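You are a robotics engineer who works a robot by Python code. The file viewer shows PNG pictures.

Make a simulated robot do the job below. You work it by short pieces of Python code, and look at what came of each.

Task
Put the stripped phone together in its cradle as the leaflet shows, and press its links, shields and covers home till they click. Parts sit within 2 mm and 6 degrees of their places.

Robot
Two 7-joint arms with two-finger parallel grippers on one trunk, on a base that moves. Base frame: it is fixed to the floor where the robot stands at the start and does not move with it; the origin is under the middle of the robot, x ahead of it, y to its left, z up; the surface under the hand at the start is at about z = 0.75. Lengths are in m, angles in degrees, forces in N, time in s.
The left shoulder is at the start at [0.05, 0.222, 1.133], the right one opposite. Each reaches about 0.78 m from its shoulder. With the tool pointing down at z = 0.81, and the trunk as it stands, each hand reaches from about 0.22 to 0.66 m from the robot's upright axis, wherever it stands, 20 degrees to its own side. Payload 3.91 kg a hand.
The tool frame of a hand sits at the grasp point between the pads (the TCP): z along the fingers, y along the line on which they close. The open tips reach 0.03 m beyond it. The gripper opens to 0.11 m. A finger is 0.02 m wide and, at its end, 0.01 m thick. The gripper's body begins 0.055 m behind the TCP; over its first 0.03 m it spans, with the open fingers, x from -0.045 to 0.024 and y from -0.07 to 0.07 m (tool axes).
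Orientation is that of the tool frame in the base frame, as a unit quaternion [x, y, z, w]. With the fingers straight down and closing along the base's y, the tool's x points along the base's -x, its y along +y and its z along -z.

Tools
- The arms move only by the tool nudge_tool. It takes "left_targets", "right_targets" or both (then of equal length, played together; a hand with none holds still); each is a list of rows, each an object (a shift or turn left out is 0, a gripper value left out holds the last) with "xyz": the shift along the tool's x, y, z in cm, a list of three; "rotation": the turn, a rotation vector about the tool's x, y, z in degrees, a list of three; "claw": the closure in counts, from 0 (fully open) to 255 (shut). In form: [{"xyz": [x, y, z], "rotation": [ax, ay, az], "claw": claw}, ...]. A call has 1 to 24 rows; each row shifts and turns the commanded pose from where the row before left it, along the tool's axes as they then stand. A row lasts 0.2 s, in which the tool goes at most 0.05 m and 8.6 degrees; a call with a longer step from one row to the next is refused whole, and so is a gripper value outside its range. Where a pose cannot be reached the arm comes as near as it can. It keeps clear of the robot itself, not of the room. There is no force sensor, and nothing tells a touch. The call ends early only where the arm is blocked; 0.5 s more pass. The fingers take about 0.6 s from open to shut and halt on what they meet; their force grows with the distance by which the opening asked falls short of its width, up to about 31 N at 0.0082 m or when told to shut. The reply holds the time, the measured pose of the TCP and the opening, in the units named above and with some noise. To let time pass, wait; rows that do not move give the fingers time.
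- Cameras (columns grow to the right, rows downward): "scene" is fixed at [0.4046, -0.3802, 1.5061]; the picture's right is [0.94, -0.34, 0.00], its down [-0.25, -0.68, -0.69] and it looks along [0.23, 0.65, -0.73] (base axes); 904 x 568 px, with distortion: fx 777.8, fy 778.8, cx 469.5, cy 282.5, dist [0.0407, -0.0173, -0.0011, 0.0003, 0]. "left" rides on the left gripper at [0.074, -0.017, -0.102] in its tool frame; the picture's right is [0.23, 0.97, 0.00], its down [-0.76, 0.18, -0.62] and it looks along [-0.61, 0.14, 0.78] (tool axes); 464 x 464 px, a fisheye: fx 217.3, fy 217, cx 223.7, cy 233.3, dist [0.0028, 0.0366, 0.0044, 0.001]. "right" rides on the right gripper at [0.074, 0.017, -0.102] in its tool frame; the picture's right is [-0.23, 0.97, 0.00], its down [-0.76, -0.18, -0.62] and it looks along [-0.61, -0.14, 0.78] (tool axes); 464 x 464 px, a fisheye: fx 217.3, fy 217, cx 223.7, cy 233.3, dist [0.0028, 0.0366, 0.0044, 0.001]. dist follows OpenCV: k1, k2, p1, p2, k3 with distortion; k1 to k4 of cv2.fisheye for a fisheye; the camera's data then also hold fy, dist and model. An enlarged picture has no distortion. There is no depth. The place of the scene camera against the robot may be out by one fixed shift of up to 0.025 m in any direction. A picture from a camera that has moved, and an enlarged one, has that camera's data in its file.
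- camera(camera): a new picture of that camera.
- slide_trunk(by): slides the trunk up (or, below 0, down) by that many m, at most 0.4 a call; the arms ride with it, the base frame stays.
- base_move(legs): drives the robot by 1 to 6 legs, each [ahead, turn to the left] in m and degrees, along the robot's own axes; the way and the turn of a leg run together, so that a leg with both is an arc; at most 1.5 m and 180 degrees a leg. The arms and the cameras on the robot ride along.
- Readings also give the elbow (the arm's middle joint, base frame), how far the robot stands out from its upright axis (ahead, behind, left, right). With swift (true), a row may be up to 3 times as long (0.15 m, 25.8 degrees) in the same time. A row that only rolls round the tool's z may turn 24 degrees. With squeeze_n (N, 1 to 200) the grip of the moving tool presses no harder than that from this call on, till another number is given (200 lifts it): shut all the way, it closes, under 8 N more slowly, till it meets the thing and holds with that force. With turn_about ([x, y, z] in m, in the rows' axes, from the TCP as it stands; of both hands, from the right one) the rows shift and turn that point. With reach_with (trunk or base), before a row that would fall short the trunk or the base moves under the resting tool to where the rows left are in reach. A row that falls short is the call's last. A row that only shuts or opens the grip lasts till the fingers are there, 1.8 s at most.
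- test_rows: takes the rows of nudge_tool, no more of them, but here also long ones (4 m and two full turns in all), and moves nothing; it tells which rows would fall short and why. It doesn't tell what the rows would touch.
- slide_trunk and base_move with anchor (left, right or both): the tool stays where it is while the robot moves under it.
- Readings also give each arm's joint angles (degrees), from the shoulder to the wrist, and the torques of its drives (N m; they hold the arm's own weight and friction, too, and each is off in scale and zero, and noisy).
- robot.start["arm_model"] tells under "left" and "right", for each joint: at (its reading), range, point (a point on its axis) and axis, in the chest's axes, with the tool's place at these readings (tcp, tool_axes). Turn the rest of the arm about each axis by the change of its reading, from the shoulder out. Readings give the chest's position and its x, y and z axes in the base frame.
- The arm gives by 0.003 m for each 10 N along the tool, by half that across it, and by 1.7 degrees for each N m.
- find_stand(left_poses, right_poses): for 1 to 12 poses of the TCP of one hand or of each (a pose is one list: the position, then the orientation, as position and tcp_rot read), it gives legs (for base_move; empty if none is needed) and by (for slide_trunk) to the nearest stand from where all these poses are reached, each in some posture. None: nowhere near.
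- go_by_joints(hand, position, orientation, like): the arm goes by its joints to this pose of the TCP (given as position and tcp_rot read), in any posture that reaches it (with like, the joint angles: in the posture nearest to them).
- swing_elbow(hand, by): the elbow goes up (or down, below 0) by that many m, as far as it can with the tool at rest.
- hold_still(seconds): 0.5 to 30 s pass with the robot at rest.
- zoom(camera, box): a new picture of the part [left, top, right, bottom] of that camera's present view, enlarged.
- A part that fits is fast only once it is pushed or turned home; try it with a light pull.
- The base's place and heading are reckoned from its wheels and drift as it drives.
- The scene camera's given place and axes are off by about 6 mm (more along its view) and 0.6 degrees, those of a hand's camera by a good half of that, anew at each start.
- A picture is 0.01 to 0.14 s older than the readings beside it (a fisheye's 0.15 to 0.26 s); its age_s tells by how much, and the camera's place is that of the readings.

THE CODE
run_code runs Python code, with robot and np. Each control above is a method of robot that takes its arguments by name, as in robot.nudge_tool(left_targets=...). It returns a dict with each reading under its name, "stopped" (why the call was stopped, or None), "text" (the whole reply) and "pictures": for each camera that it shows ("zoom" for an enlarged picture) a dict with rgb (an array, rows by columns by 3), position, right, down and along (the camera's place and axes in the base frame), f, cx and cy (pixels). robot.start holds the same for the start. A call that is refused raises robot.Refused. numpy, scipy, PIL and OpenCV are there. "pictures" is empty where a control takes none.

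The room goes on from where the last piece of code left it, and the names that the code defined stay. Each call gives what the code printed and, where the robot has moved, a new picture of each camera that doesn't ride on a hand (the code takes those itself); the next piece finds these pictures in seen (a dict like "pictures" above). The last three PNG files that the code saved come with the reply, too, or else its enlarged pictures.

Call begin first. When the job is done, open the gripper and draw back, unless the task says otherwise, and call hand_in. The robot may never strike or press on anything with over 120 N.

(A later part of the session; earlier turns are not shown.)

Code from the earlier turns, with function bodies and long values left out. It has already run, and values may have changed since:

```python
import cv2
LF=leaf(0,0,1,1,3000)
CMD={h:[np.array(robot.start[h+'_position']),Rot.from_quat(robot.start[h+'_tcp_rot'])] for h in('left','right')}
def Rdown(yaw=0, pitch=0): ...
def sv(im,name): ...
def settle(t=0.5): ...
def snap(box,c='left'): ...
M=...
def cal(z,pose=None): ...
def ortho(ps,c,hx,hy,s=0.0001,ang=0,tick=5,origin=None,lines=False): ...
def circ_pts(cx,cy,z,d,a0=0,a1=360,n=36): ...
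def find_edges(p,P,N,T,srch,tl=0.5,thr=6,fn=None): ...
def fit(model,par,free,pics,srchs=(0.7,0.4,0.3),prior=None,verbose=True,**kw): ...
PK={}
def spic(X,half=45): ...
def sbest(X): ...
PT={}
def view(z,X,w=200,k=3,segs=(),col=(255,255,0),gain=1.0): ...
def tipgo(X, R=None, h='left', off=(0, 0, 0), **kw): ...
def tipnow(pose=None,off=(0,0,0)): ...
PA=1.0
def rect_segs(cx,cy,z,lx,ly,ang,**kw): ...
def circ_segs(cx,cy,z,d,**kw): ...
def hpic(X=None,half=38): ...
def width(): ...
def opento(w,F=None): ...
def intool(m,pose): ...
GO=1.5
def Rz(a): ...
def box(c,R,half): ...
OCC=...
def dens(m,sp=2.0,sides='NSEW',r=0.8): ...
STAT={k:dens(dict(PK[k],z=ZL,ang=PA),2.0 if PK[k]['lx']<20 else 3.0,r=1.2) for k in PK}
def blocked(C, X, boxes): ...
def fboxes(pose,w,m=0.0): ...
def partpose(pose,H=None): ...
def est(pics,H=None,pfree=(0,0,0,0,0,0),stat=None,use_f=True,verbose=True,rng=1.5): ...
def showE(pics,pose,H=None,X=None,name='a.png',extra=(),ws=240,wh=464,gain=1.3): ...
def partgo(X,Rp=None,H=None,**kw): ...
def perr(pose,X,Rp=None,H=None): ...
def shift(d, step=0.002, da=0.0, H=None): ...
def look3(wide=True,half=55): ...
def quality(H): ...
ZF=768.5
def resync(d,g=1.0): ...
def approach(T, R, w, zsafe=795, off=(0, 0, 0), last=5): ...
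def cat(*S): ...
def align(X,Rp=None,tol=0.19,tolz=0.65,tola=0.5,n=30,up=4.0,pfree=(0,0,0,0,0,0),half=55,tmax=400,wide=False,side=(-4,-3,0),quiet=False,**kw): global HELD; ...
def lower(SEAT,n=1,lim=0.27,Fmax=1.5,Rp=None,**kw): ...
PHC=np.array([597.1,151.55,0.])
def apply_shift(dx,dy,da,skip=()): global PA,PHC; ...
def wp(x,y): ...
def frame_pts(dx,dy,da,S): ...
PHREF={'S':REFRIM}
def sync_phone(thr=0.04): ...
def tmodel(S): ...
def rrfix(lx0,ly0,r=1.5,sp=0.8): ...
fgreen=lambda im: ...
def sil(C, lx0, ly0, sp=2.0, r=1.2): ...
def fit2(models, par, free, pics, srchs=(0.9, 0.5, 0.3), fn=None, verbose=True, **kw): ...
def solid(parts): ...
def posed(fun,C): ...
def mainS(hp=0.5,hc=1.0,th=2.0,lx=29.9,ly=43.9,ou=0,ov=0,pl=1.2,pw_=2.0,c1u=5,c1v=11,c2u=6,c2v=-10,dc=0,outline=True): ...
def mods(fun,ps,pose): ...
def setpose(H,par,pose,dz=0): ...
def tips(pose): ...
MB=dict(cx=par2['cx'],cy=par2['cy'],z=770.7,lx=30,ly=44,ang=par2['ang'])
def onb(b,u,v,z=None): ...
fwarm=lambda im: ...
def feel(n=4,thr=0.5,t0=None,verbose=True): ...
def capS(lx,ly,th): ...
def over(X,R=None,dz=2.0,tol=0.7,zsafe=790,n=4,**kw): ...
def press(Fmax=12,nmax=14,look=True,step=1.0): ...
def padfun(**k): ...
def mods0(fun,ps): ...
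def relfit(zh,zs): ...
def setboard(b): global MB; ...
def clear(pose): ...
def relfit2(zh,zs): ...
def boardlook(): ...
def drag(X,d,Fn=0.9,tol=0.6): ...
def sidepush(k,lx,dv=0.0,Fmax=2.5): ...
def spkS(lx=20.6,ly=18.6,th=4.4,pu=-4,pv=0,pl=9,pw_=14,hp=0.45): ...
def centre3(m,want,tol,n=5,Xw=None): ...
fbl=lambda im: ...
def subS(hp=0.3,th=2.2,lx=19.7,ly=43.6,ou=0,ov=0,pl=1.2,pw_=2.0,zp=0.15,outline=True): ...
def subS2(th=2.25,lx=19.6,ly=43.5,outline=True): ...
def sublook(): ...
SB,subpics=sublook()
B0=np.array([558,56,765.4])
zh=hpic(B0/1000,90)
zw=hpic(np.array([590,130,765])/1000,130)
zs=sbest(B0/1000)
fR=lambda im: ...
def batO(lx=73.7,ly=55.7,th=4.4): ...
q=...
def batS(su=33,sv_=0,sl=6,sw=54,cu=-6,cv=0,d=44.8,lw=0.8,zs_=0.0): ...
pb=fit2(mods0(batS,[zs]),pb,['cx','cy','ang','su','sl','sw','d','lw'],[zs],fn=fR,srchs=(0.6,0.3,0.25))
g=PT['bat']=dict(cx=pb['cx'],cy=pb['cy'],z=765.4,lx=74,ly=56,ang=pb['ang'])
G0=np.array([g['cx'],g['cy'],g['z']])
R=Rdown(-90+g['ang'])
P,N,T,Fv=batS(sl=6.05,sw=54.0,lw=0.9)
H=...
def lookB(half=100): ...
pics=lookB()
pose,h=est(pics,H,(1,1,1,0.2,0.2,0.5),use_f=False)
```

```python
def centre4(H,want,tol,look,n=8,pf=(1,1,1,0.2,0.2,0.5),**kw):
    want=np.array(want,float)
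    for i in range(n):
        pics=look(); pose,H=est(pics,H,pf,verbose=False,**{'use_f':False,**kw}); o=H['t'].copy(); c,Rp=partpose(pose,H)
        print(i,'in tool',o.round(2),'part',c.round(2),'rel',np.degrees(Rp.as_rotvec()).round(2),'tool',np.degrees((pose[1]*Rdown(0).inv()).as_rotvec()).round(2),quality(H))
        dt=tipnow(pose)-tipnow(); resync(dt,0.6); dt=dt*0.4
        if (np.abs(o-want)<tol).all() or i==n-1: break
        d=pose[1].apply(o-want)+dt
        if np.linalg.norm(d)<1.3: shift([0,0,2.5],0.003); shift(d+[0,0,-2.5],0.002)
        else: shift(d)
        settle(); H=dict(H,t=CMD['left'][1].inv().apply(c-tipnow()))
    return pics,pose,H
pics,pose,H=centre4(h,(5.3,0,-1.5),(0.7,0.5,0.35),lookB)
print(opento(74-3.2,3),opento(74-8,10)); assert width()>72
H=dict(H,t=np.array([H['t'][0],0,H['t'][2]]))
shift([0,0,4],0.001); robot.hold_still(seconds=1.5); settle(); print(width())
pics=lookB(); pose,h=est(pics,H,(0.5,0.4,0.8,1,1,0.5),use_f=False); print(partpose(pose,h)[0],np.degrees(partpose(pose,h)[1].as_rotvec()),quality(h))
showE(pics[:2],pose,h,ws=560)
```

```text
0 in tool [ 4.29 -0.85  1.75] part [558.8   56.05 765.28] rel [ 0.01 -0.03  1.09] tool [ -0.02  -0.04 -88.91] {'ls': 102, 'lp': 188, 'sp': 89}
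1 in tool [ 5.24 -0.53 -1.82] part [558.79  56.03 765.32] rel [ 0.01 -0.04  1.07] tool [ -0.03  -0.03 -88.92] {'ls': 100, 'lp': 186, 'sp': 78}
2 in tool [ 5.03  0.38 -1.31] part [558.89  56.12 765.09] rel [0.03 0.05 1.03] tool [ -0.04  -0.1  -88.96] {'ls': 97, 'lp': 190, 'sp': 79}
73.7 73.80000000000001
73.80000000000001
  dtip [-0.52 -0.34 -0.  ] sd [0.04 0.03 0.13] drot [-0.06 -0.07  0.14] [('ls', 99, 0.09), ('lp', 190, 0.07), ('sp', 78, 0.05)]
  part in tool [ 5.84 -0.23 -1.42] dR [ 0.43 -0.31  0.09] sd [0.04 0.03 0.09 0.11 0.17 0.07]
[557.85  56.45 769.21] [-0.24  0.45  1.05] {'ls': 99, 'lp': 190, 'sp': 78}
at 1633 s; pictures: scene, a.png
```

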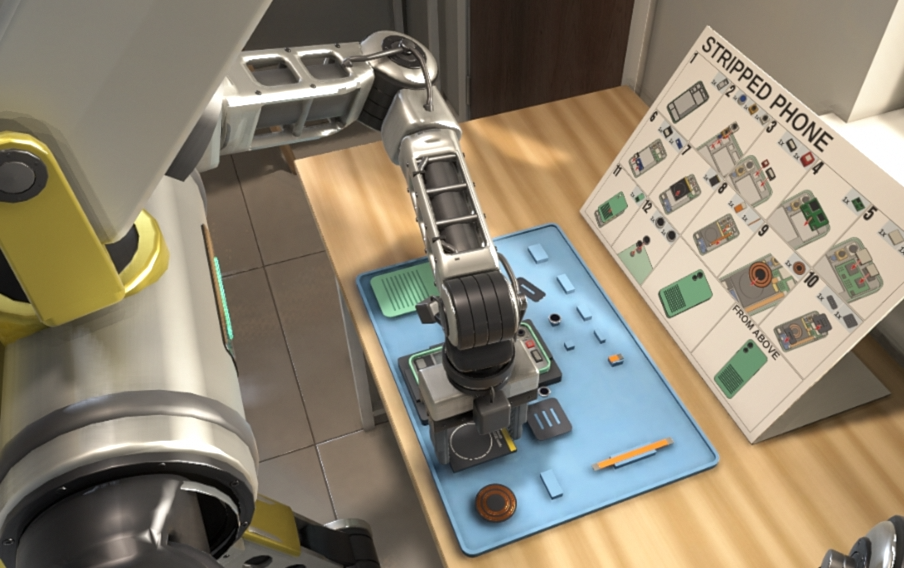

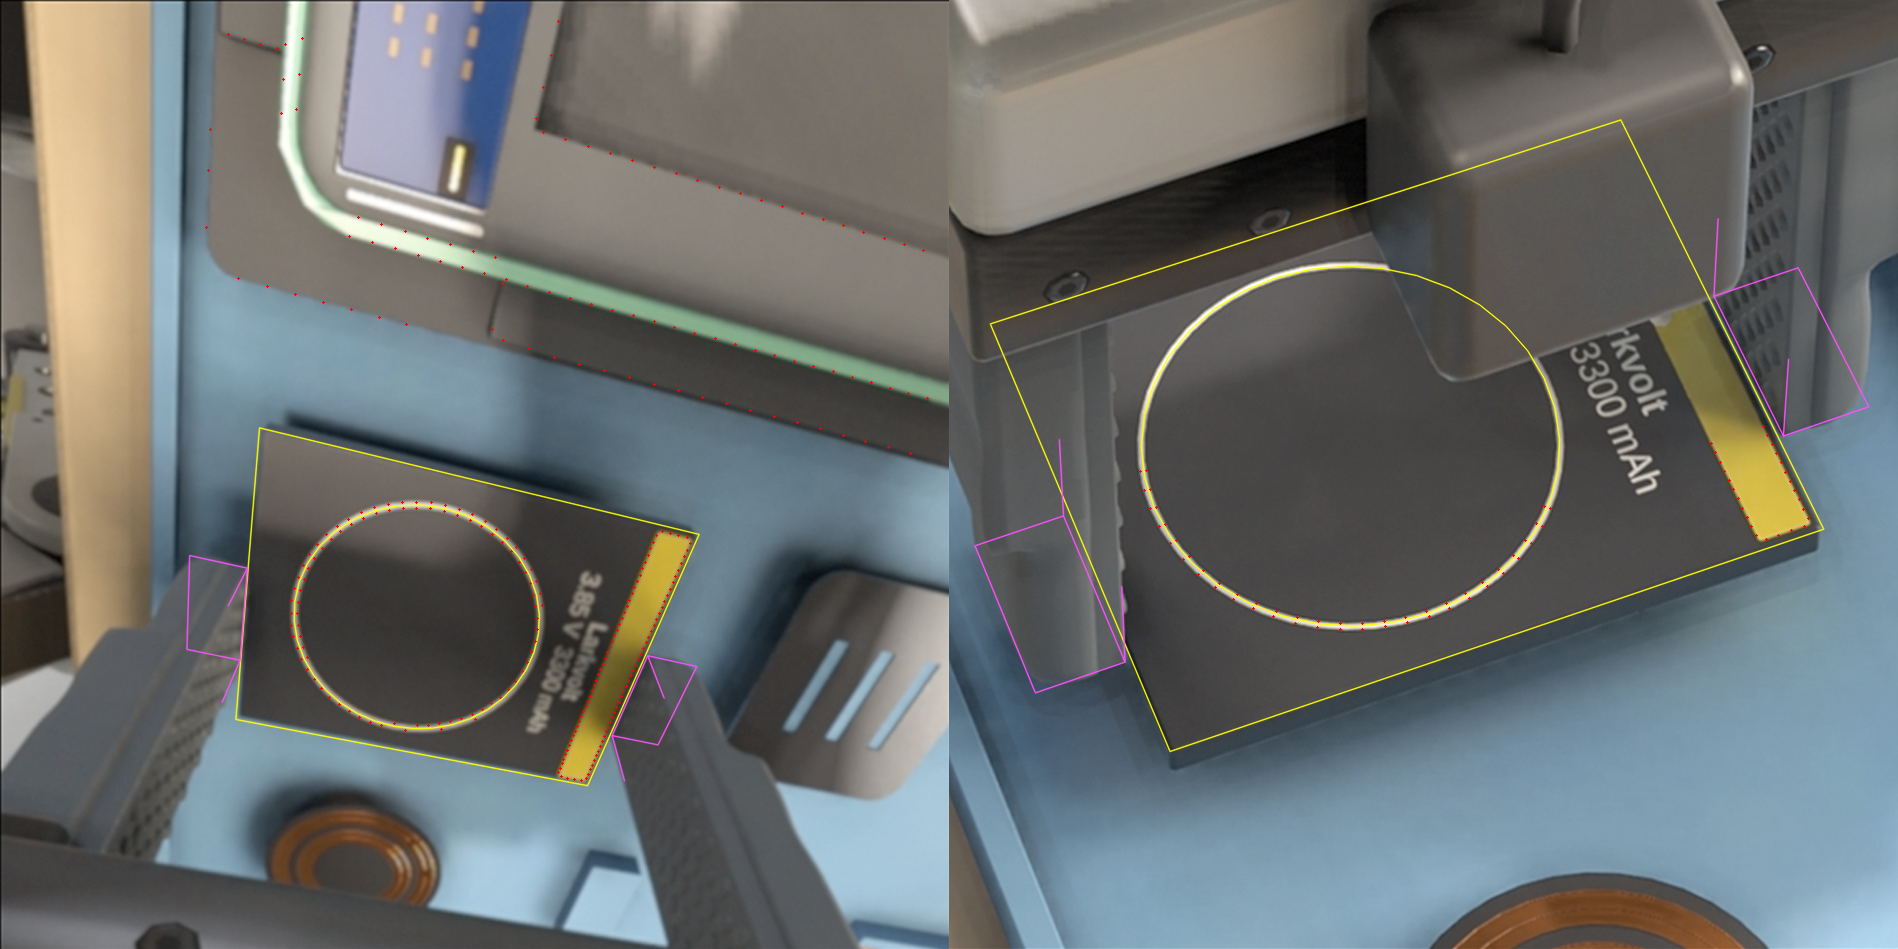

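```python
HELD=h
tipgo(np.r_[tipnow()[:2],792],step=0.005)
sync_phone()
m=PK['bat']; SEAT=np.array([m['cx'],m['cy'],ZF+4.5]); print(wp(m['cx'],m['cy']))
partgo(SEAT+[0,0,20],step=0.01); partgo(SEAT+[0,0,8.5],step=0.003); settle(); print(width())
def lookB2():
    X=tipnow()/1000; U=CMD['left'][1]; return [hpic(X+U.apply([0.02,0.03,0]),70),spic(X+U.apply([0,0,0.004]),75),hpic(X+U.apply([0.02,-0.03,0]),70)]
pics=lookB2(); pose,h=est(pics,HELD,(0.5,0.3,0.5,1,1,0.5),use_f=False); print(perr(pose,SEAT,None,h),tipnow(pose),quality(h))
showE(pics,pose,h,ws=560,extra=[m])
```

```text
{'dx': 0.49, 'dy': -0.05, 'da': -0.04} n 25 med 0.048
[-10.15   6.04]
73.80000000000001
  dtip [-0.38 -0.27  0.58] sd [0.03 0.02 0.04] drot [ 0.46 -0.56 -0.13] [('ls', 245, 0.1), ('lp', 172, 0.05), ('sp', 114, 0.06), ('ls', 111, 0.06), ('lp', 129, 0.04)]
  part in tool [ 5.81 -0.08 -1.44] dR [-0.13  0.02  0.17] sd [0.03 0.02 0.05 0.08 0.1  0.05]
(array([-0.26, -0.25,  9.16]), array([ 0.52, -0.67, -0.25])) [587.67 150.96 780.66] {'ls': 245, 'lp': 172, 'sp': 114}
at 1639 s; pictures: scene, a.png
```

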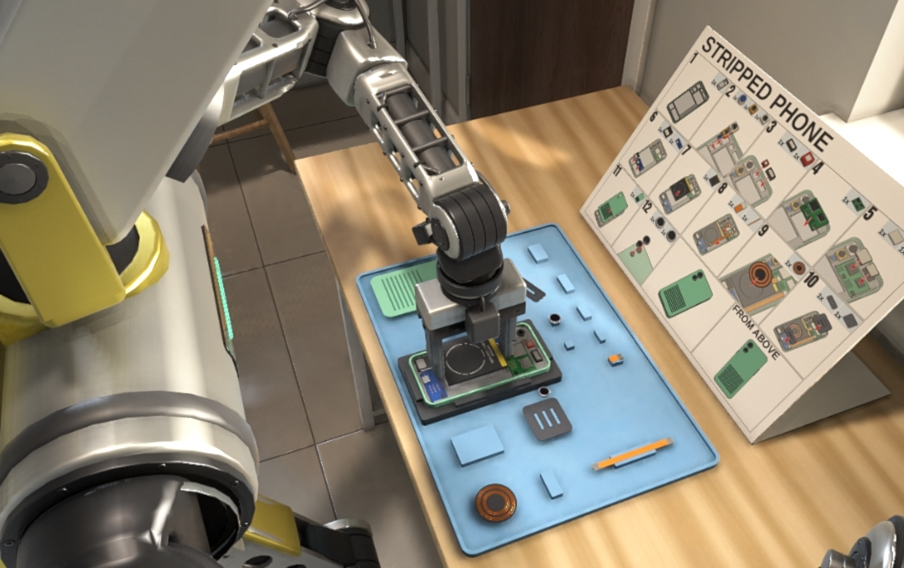

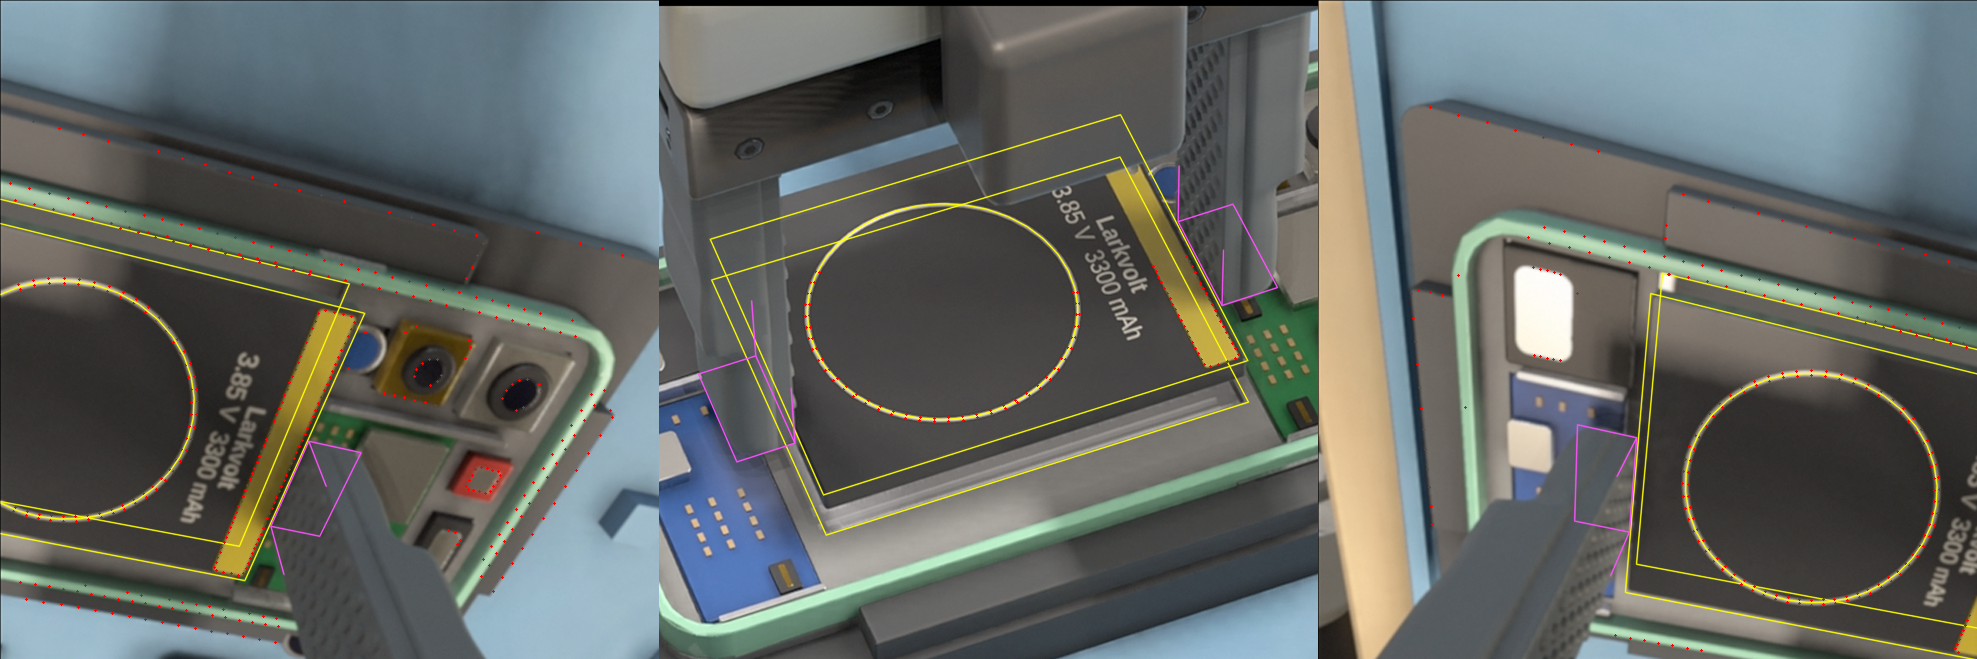

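```python
PHREF['S']=frame_pts(-0.49,0.05,0.04,PHREF['S']); apply_shift(-0.49,0.05,0.04)
def sync_phone(thr=0.04,nmin=90):
    zs=[snap([470,310,570,380],'scene'),snap([400,340,500,410],'scene')]
    P,N,T=PHREF['S']; B=fboxes(CMD['left'],width()+GO,3)+list(OCC.values())[8:]*0
    if HELD and width()>1: c,R=partpose(CMD['left'],HELD); B+=[box(c+R.apply(b_[0]),R,np.array(b_[1])+2) for b_ in HELD['boxes']]
    ok=~blocked(M['sC']*1000,P*1000,B)
    s=fit(frame_pts,dict(dx=0,dy=0,da=0,S=(P[ok],N[ok],T[ok])),['dx','dy','da'],zs,srchs=(0.7,0.3,0.25),thr=30)
    P2,N2,T2=frame_pts(**s); n=sum(len(find_edges(cal(z),P2,N2,T2,0.12,thr=30)) for z in zs)
    if n<nmin: print('sync skipped, only',n); return zs
    if max(abs(s['dx']),abs(s['dy']),abs(s['da'])*1.3)>thr:
        PHREF['S']=frame_pts(s['dx'],s['dy'],s['da'],PHREF['S']); apply_shift(s['dx'],s['dy'],s['da'])
    return zs
sync_phone(); print(PHC,PA,PK['main']['cx'],PK['main']['cy'])
m=PK['bat']; SEAT=np.array([m['cx'],m['cy'],ZF+4.5])
pose,h=est(pics,h,(0.3,0.3,0.3,0.5,0.5,0.3),use_f=False); print(perr(pose,SEAT,None,h),tipnow(pose),quality(h))
```

```text
{'dx': -0.13, 'dy': 0.06, 'da': 0.05} n 153 med 0.012
[597.35 151.24   0.  ] 1.0485523415652296 642.2904119733854 142.15262829410625
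  dtip [-0.41 -0.21  0.49] sd [0.02 0.02 0.04] drot [ 0.2  -0.25 -0.11] [('ls', 258, 0.08), ('lp', 172, 0.05), ('sp', 116, 0.04), ('ls', 150, 0.07), ('lp', 129, 0.04)]
  part in tool [ 5.79 -0.07 -1.4 ] dR [-0.13 -0.04 -0.11] sd [0.02 0.02 0.05 0.08 0.1  0.05]
(array([ 0.35, -0.3 ,  9.01]), array([ 0.23, -0.48, -0.21])) [587.63 151.01 780.57] {'ls': 258, 'lp': 172, 'sp': 116}
at 1639 s; pictures: 3681_zoom.png, 3682_zoom.png
```

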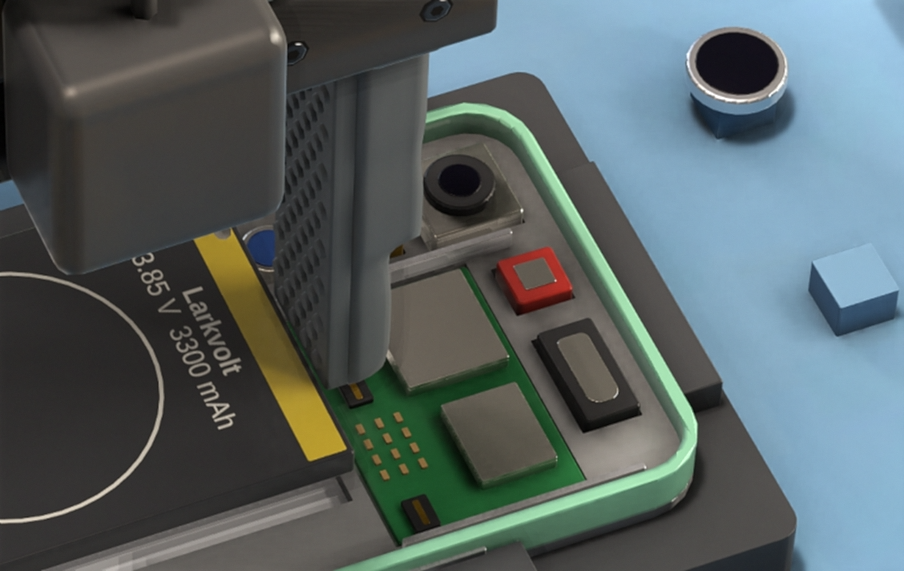

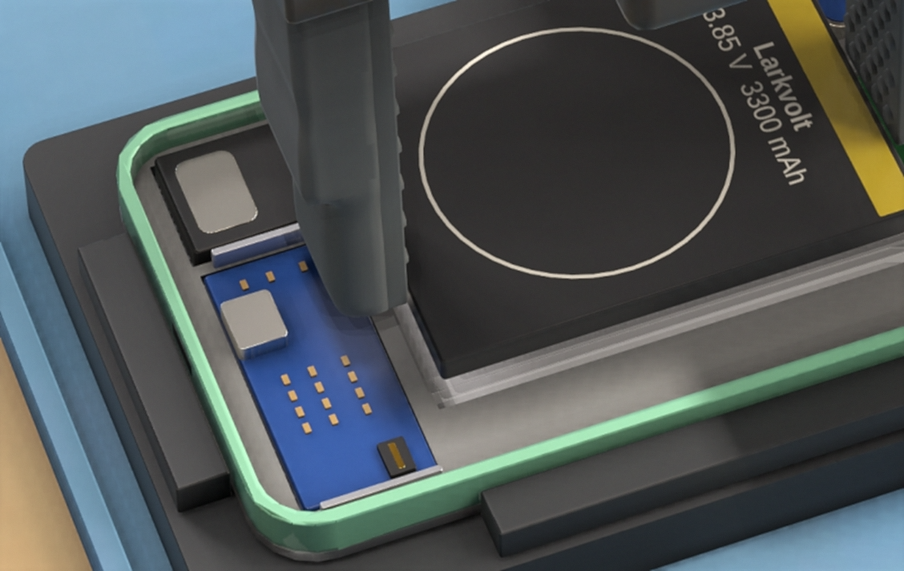

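```python
look3_0=look3; LOOK=[None]
def look3(wide=True,half=55): return LOOK[0]() if LOOK[0] else look3_0(wide,half)
LOOK[0]=lookB2; HELD=h; resync(tipnow(pose)-tipnow(),0.6)
partgo(SEAT+[0,0,6.0],step=0.002)
pics,pose,ok=align(SEAT+[0,0,3.3],tol=(0.13,0.11),tola=0.27,tolz=0.55,n=30,up=4,rng=1.2,tmax=600,side=(-3,-4,0))
print(tips(pose)); showE(pics,pose,HELD,ws=560,extra=[m])
```

```text
dtip [-0.1  -0.9  -0.26] sd [0.02 0.01 0.03] drot [ 0.34 -0.04 -0.15] [('ls', 250, 0.07), ('lp', 172, 0.04), ('sp', 115, 0.04), ('ls', 156, 0.09), ('lp', 129, 0.04)]
0: -0.09 -0.92 2.47 a-0.2 | 1: -0.13 0.09 -0.68 a-0.2 | 2: -0.13 0.09 0.44 a-0.2 OK dt [-0.01  0.04 -0.07] tilt [-0.02 -0.08] 36
[775.   775.52]
at 1645 s; pictures: scene, a.png
```

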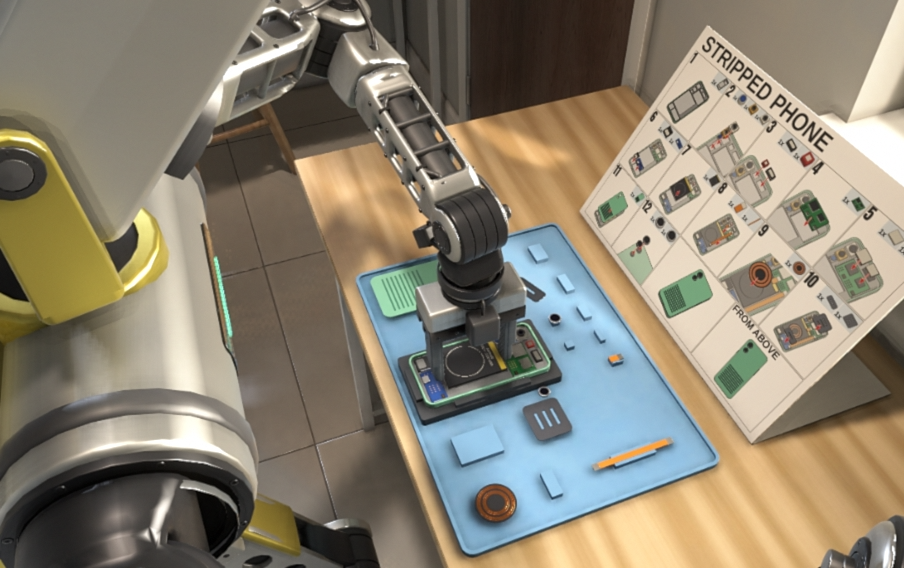

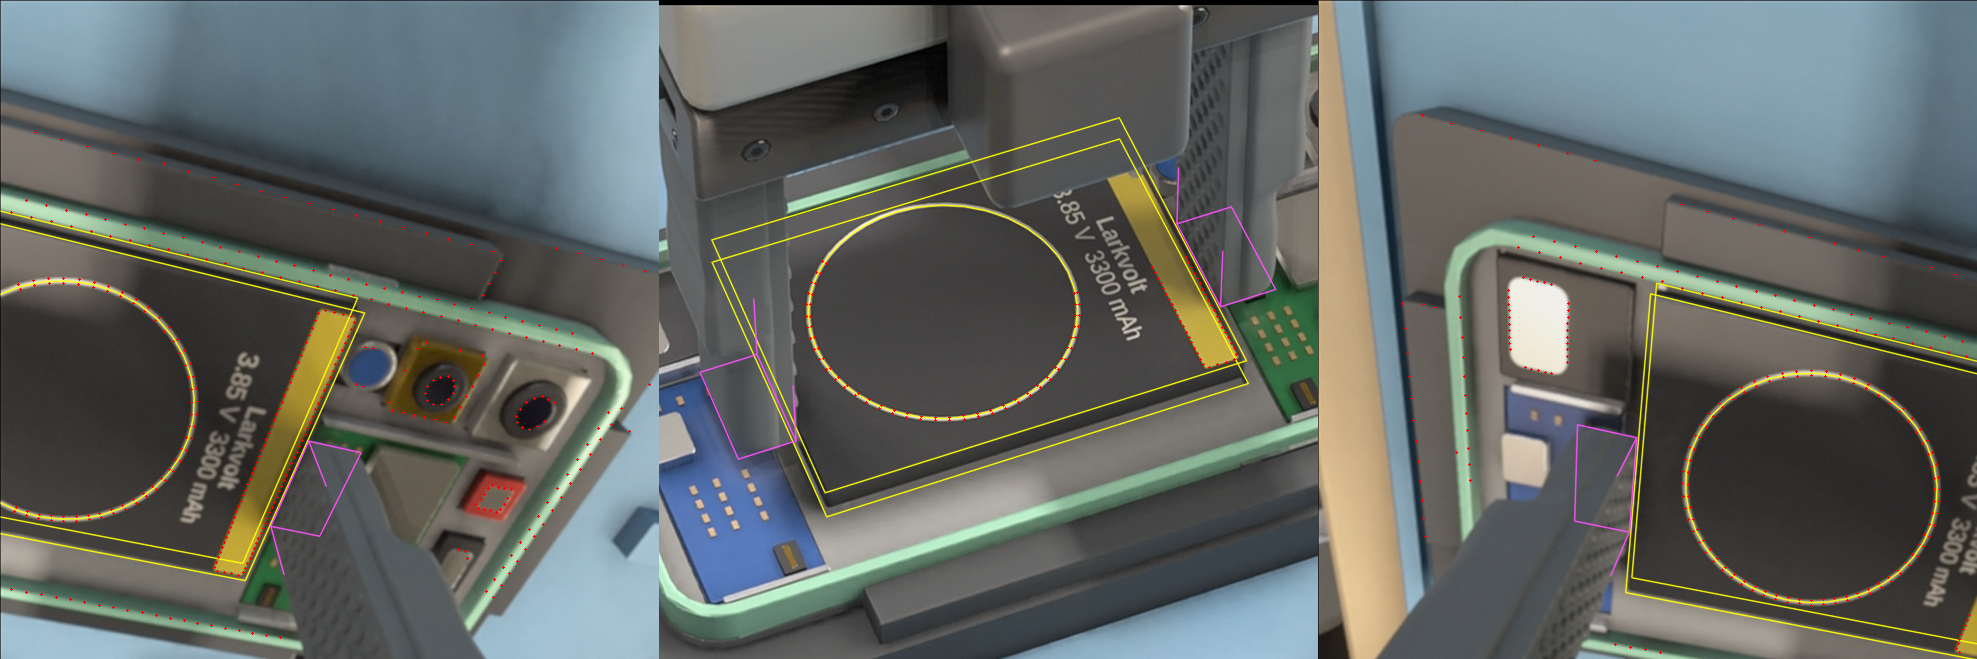

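```python
good,F,pics,pose=lower(SEAT,3,lim=0.3,Fmax=0.9,rng=1.0); print(good,tips(pose))
pose,h=est(pics,HELD,(0.3,0.3,0.5,0.5,0.5,0.3),use_f=False); print(perr(pose,SEAT,None,h))
showE(pics,pose,h,ws=560,extra=[m])
```

```text
err [-0.15  0.03  2.48] [-0.04 -0.11 -0.17]
F [ 0.  -0.1 -0.2]
err [-0.17  0.05  1.38] [-0.05 -0.08 -0.19]
F [ 0.  -0.1 -0.2]
err [-0.09  0.06  0.17] [-0.1  -0.16 -0.18]
F [0.1 0.1 0.2]
True [771.39 772.03]
  dtip [ 0.03 -0.02 -0.65] sd [0.02 0.02 0.04] drot [-0.14 -0.14 -0.18] [('ls', 209, 0.07), ('lp', 172, 0.04), ('sp', 116, 0.04), ('ls', 144, 0.11), ('lp', 129, 0.04)]
  part in tool [ 5.81 -0.07 -1.41] dR [ 0.11 -0.05  0.04] sd [0.02 0.02 0.05 0.08 0.1  0.05]
(array([-0.07,  0.06,  0.16]), array([-0.17, -0.06, -0.22]))
at 1652 s; pictures: scene, a.png
```

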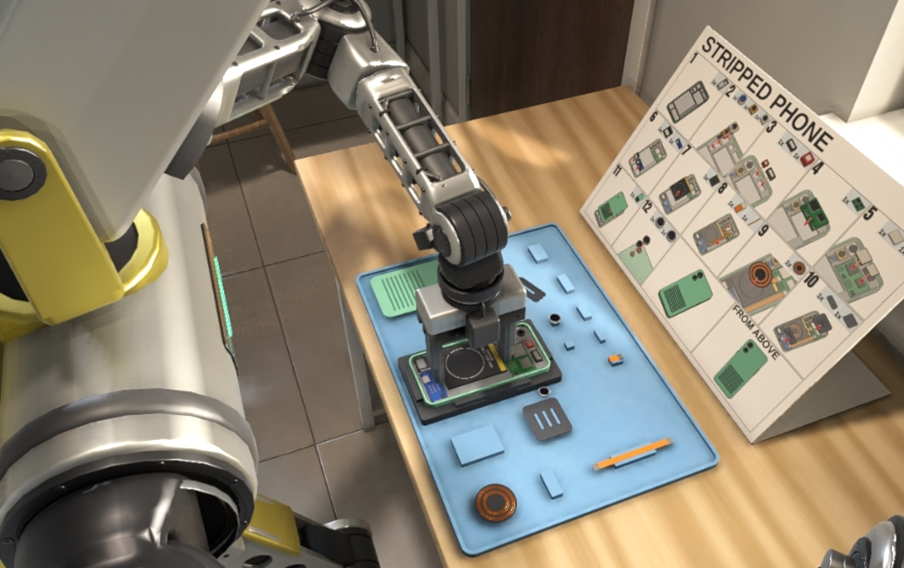

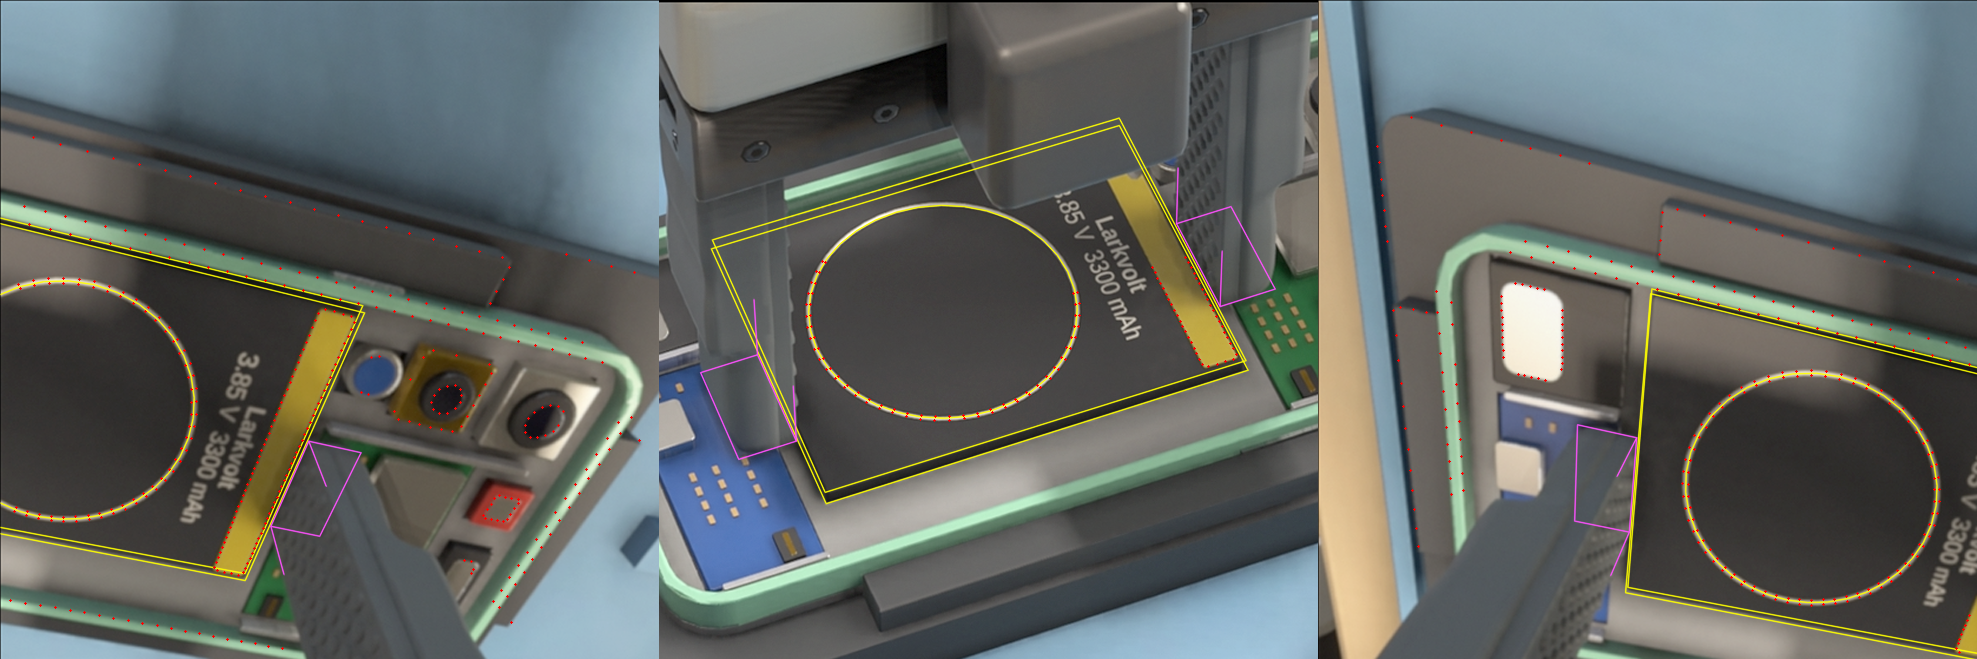

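```python
print(opento(77.5,3)); shift([0,0,3.0]); tipgo(np.r_[tipnow()[:2],800],step=0.005); opento(0,10); LOOK[0]=None; HELD=None
STAT.pop('bat')
tipgo([680,118,803],Rdown(-89)); settle(); sync_phone()
zh=hpic(np.array([632,138,772])/1000,50); zw=hpic(np.array([600,150,772])/1000,110); pose,_=est([zh,zw],None); zs=spic(np.array([600,150,772])/1000,75)
r=fit2(mods0(batS,[zw,zs]),dict(pb,cx=SEAT[0],cy=SEAT[1],z=773,ang=PA),['cx','cy','z','ang','sx','sy'],[zw,zs],fn=fR,srchs=(0.6,0.3,0.25))
PK['BAT']=BAT=dict(cx=r['cx'],cy=r['cy'],z=r['z'],lx=74,ly=56,ang=r['ang'])
c=np.array([MB['cx']-10,MB['cy']-6,771.9])/1000
sv(np.hstack([ortho(zh,c,0.012,0.019,0.00004,ang=MB['ang'],origin=(-0.010,-0.006)),ortho(zs,c,0.012,0.019,0.00004,ang=MB['ang'],origin=(-0.010,-0.006))]),'a.png'); sv(zs['rgb'],'b.png')
conpics=(zh,zs)
```

```text
77.5
{'dx': -0.0, 'dy': -0.02, 'da': -0.01} n 217 med 0.006
  dtip [-0.05  0.43  0.12] sd [0.03 0.04 0.1 ] drot [ 0.03  0.02 -0.01] [('ls', 132, 0.09), ('ls', 317, 0.08)]
{'cx': 587.04, 'cy': 157.43, 'z': 772.78, 'ang': 0.9, 'sx': 0.12, 'sy': -0.1} n [131, 216] med 0.021
at 1665 s; pictures: scene, a.png, b.png
```

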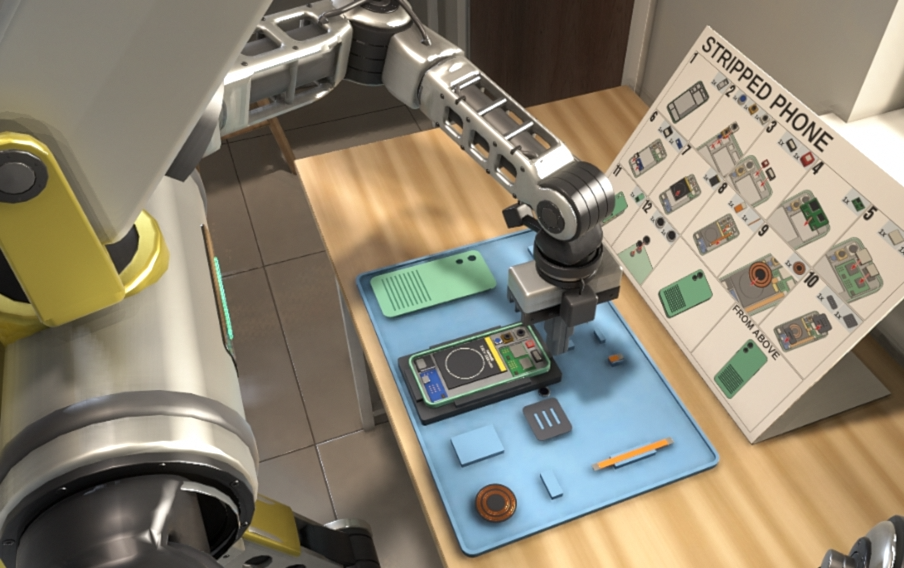

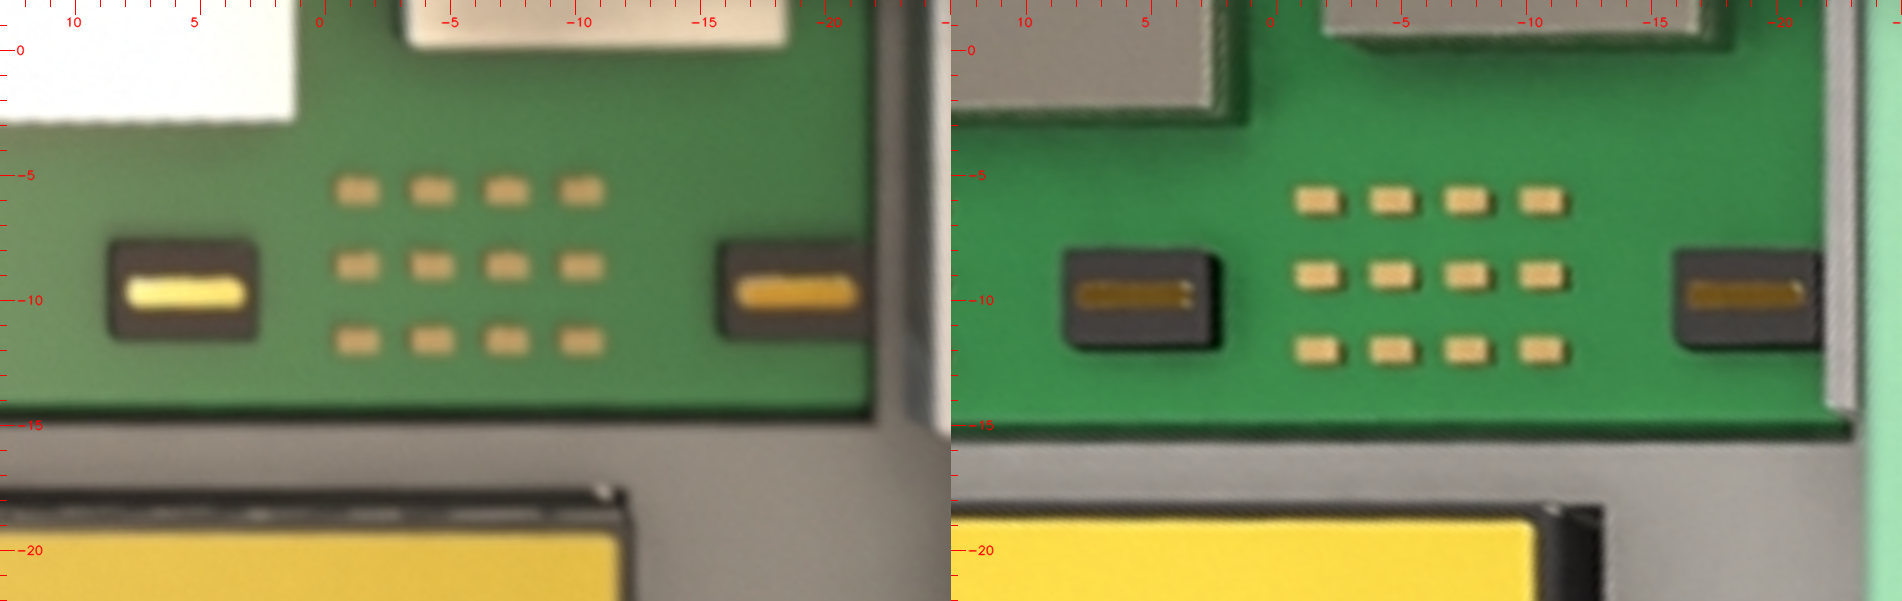

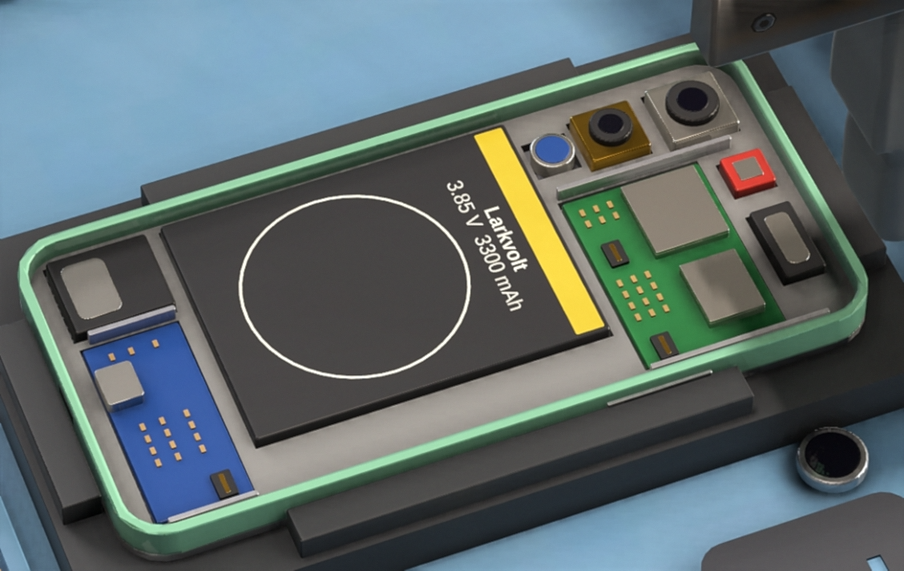

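```python
OCC['bat']=box([BAT['cx'],BAT['cy'],771.7],Rz(BAT['ang']),[37,28,1.0])
P,N,T,_=batS(sl=6.1,lw=0.9); STAT['batf']=tmodel((P[::2],N[::2],T[::2]))(BAT['cx'],BAT['cy'],BAT['z'],BAT['ang'])
def goldS(lx=1.2,ly=4.7): P,N,T=rrfix(1.2,4.7,0.4,0.4)(0,0,0,lx,ly,0); return P,-N,T,0*N
fgold=lambda im:im[...,0]-im[...,2]
def confit(ps,b0,uv,padf,fn,zp):
    out=[]
    for z in ps:
        b=fit2(mods0(padf,[z]),dict(cx=b0['cx'],cy=b0['cy'],z=zp,ang=b0['ang'],sx=0,sy=0),['cx','cy'],[z],srchs=(0.7,0.4,0.3),fn=fn,tl=0.2,verbose=False); row=[]
        for u,v in uv:
            rr_=[]
            for zz in (771.7,772.2):
                q=fit2(mods0(goldS,[z]),dict(onb(b,u,v,zz),sx=0,sy=0,lx=1.2,ly=4.7),['cx','cy'],[z],srchs=(0.7,0.4,0.3),fn=fgold,tl=0.2,verbose=False)
                rr_.append(Rz(-b['ang']).apply([q['cx']-b['cx'],q['cy']-b['cy'],0])[:2])
            row.append(np.concatenate(rr_))
        print(z['cam'],round(b['cx'],2),round(b['cy'],2),np.round(row,2).tolist())
confit(conpics,MB,[(-10,5.8),(-10,-18.6)],padfun,fgreen,771.15)
confit(subpics,SB,[(5.5,-18.5)],lambda **k:subS2(outline=False),fbl,770.7)
s=PT['sl']; S0=np.array([s['cx'],s['cy'],s['z']])
tipgo(S0+[-28,-14,40],Rdown(-89)); tipgo(S0+[-28,-14,22],step=0.01); settle()
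zh=hpic(S0/1000,38); zw=hpic((S0+[-90,30,0])/1000,130); pose,_=est([zh,zw],None); zs=sbest(S0/1000)
sv(np.hstack([view(zh,S0/1000,300,3,gain=1.3),view(zs,S0/1000,160,5.625,gain=1.3)]),'a.png')
sv(np.hstack([ortho(zh,S0/1000,0.013,0.013,0.00003),ortho(zs,S0/1000,0.013,0.013,0.00003)]),'b.png')
print(LF.shape); sv(np.hstack([cv2.resize(LF[1020:1420,1270:1720],None,fx=2.2,fy=2.2,interpolation=cv2.INTER_CUBIC),cv2.resize(LF[1010:1410,1900:2350],None,fx=2.2,fy=2.2,interpolation=cv2.INTER_CUBIC)]),'c.png')
```

```text
left 642.65 141.79 [[-10.03, 6.02, -9.93, 6.16], [-10.01, -18.47, -9.92, -18.26]]
scene 642.6 142.08 [[-10.02, 6.07, -10.05, 5.7], [-10.04, -18.4, -10.05, -18.76]]
left 536.67 140.33 [[4.96, -18.44, 5.02, -18.21]]
scene 536.59 140.36 [[4.97, -18.36, 5.0, -18.69]]
  dtip [ 0.82 -0.13 -0.3 ] sd [0.04 0.05 0.13] drot [ 0.07 -0.01  0.05] [('ls', 380, 0.07)]
(2186, 3000, 3)
at 1667 s; pictures: scene, a.png, b.png, c.png
```

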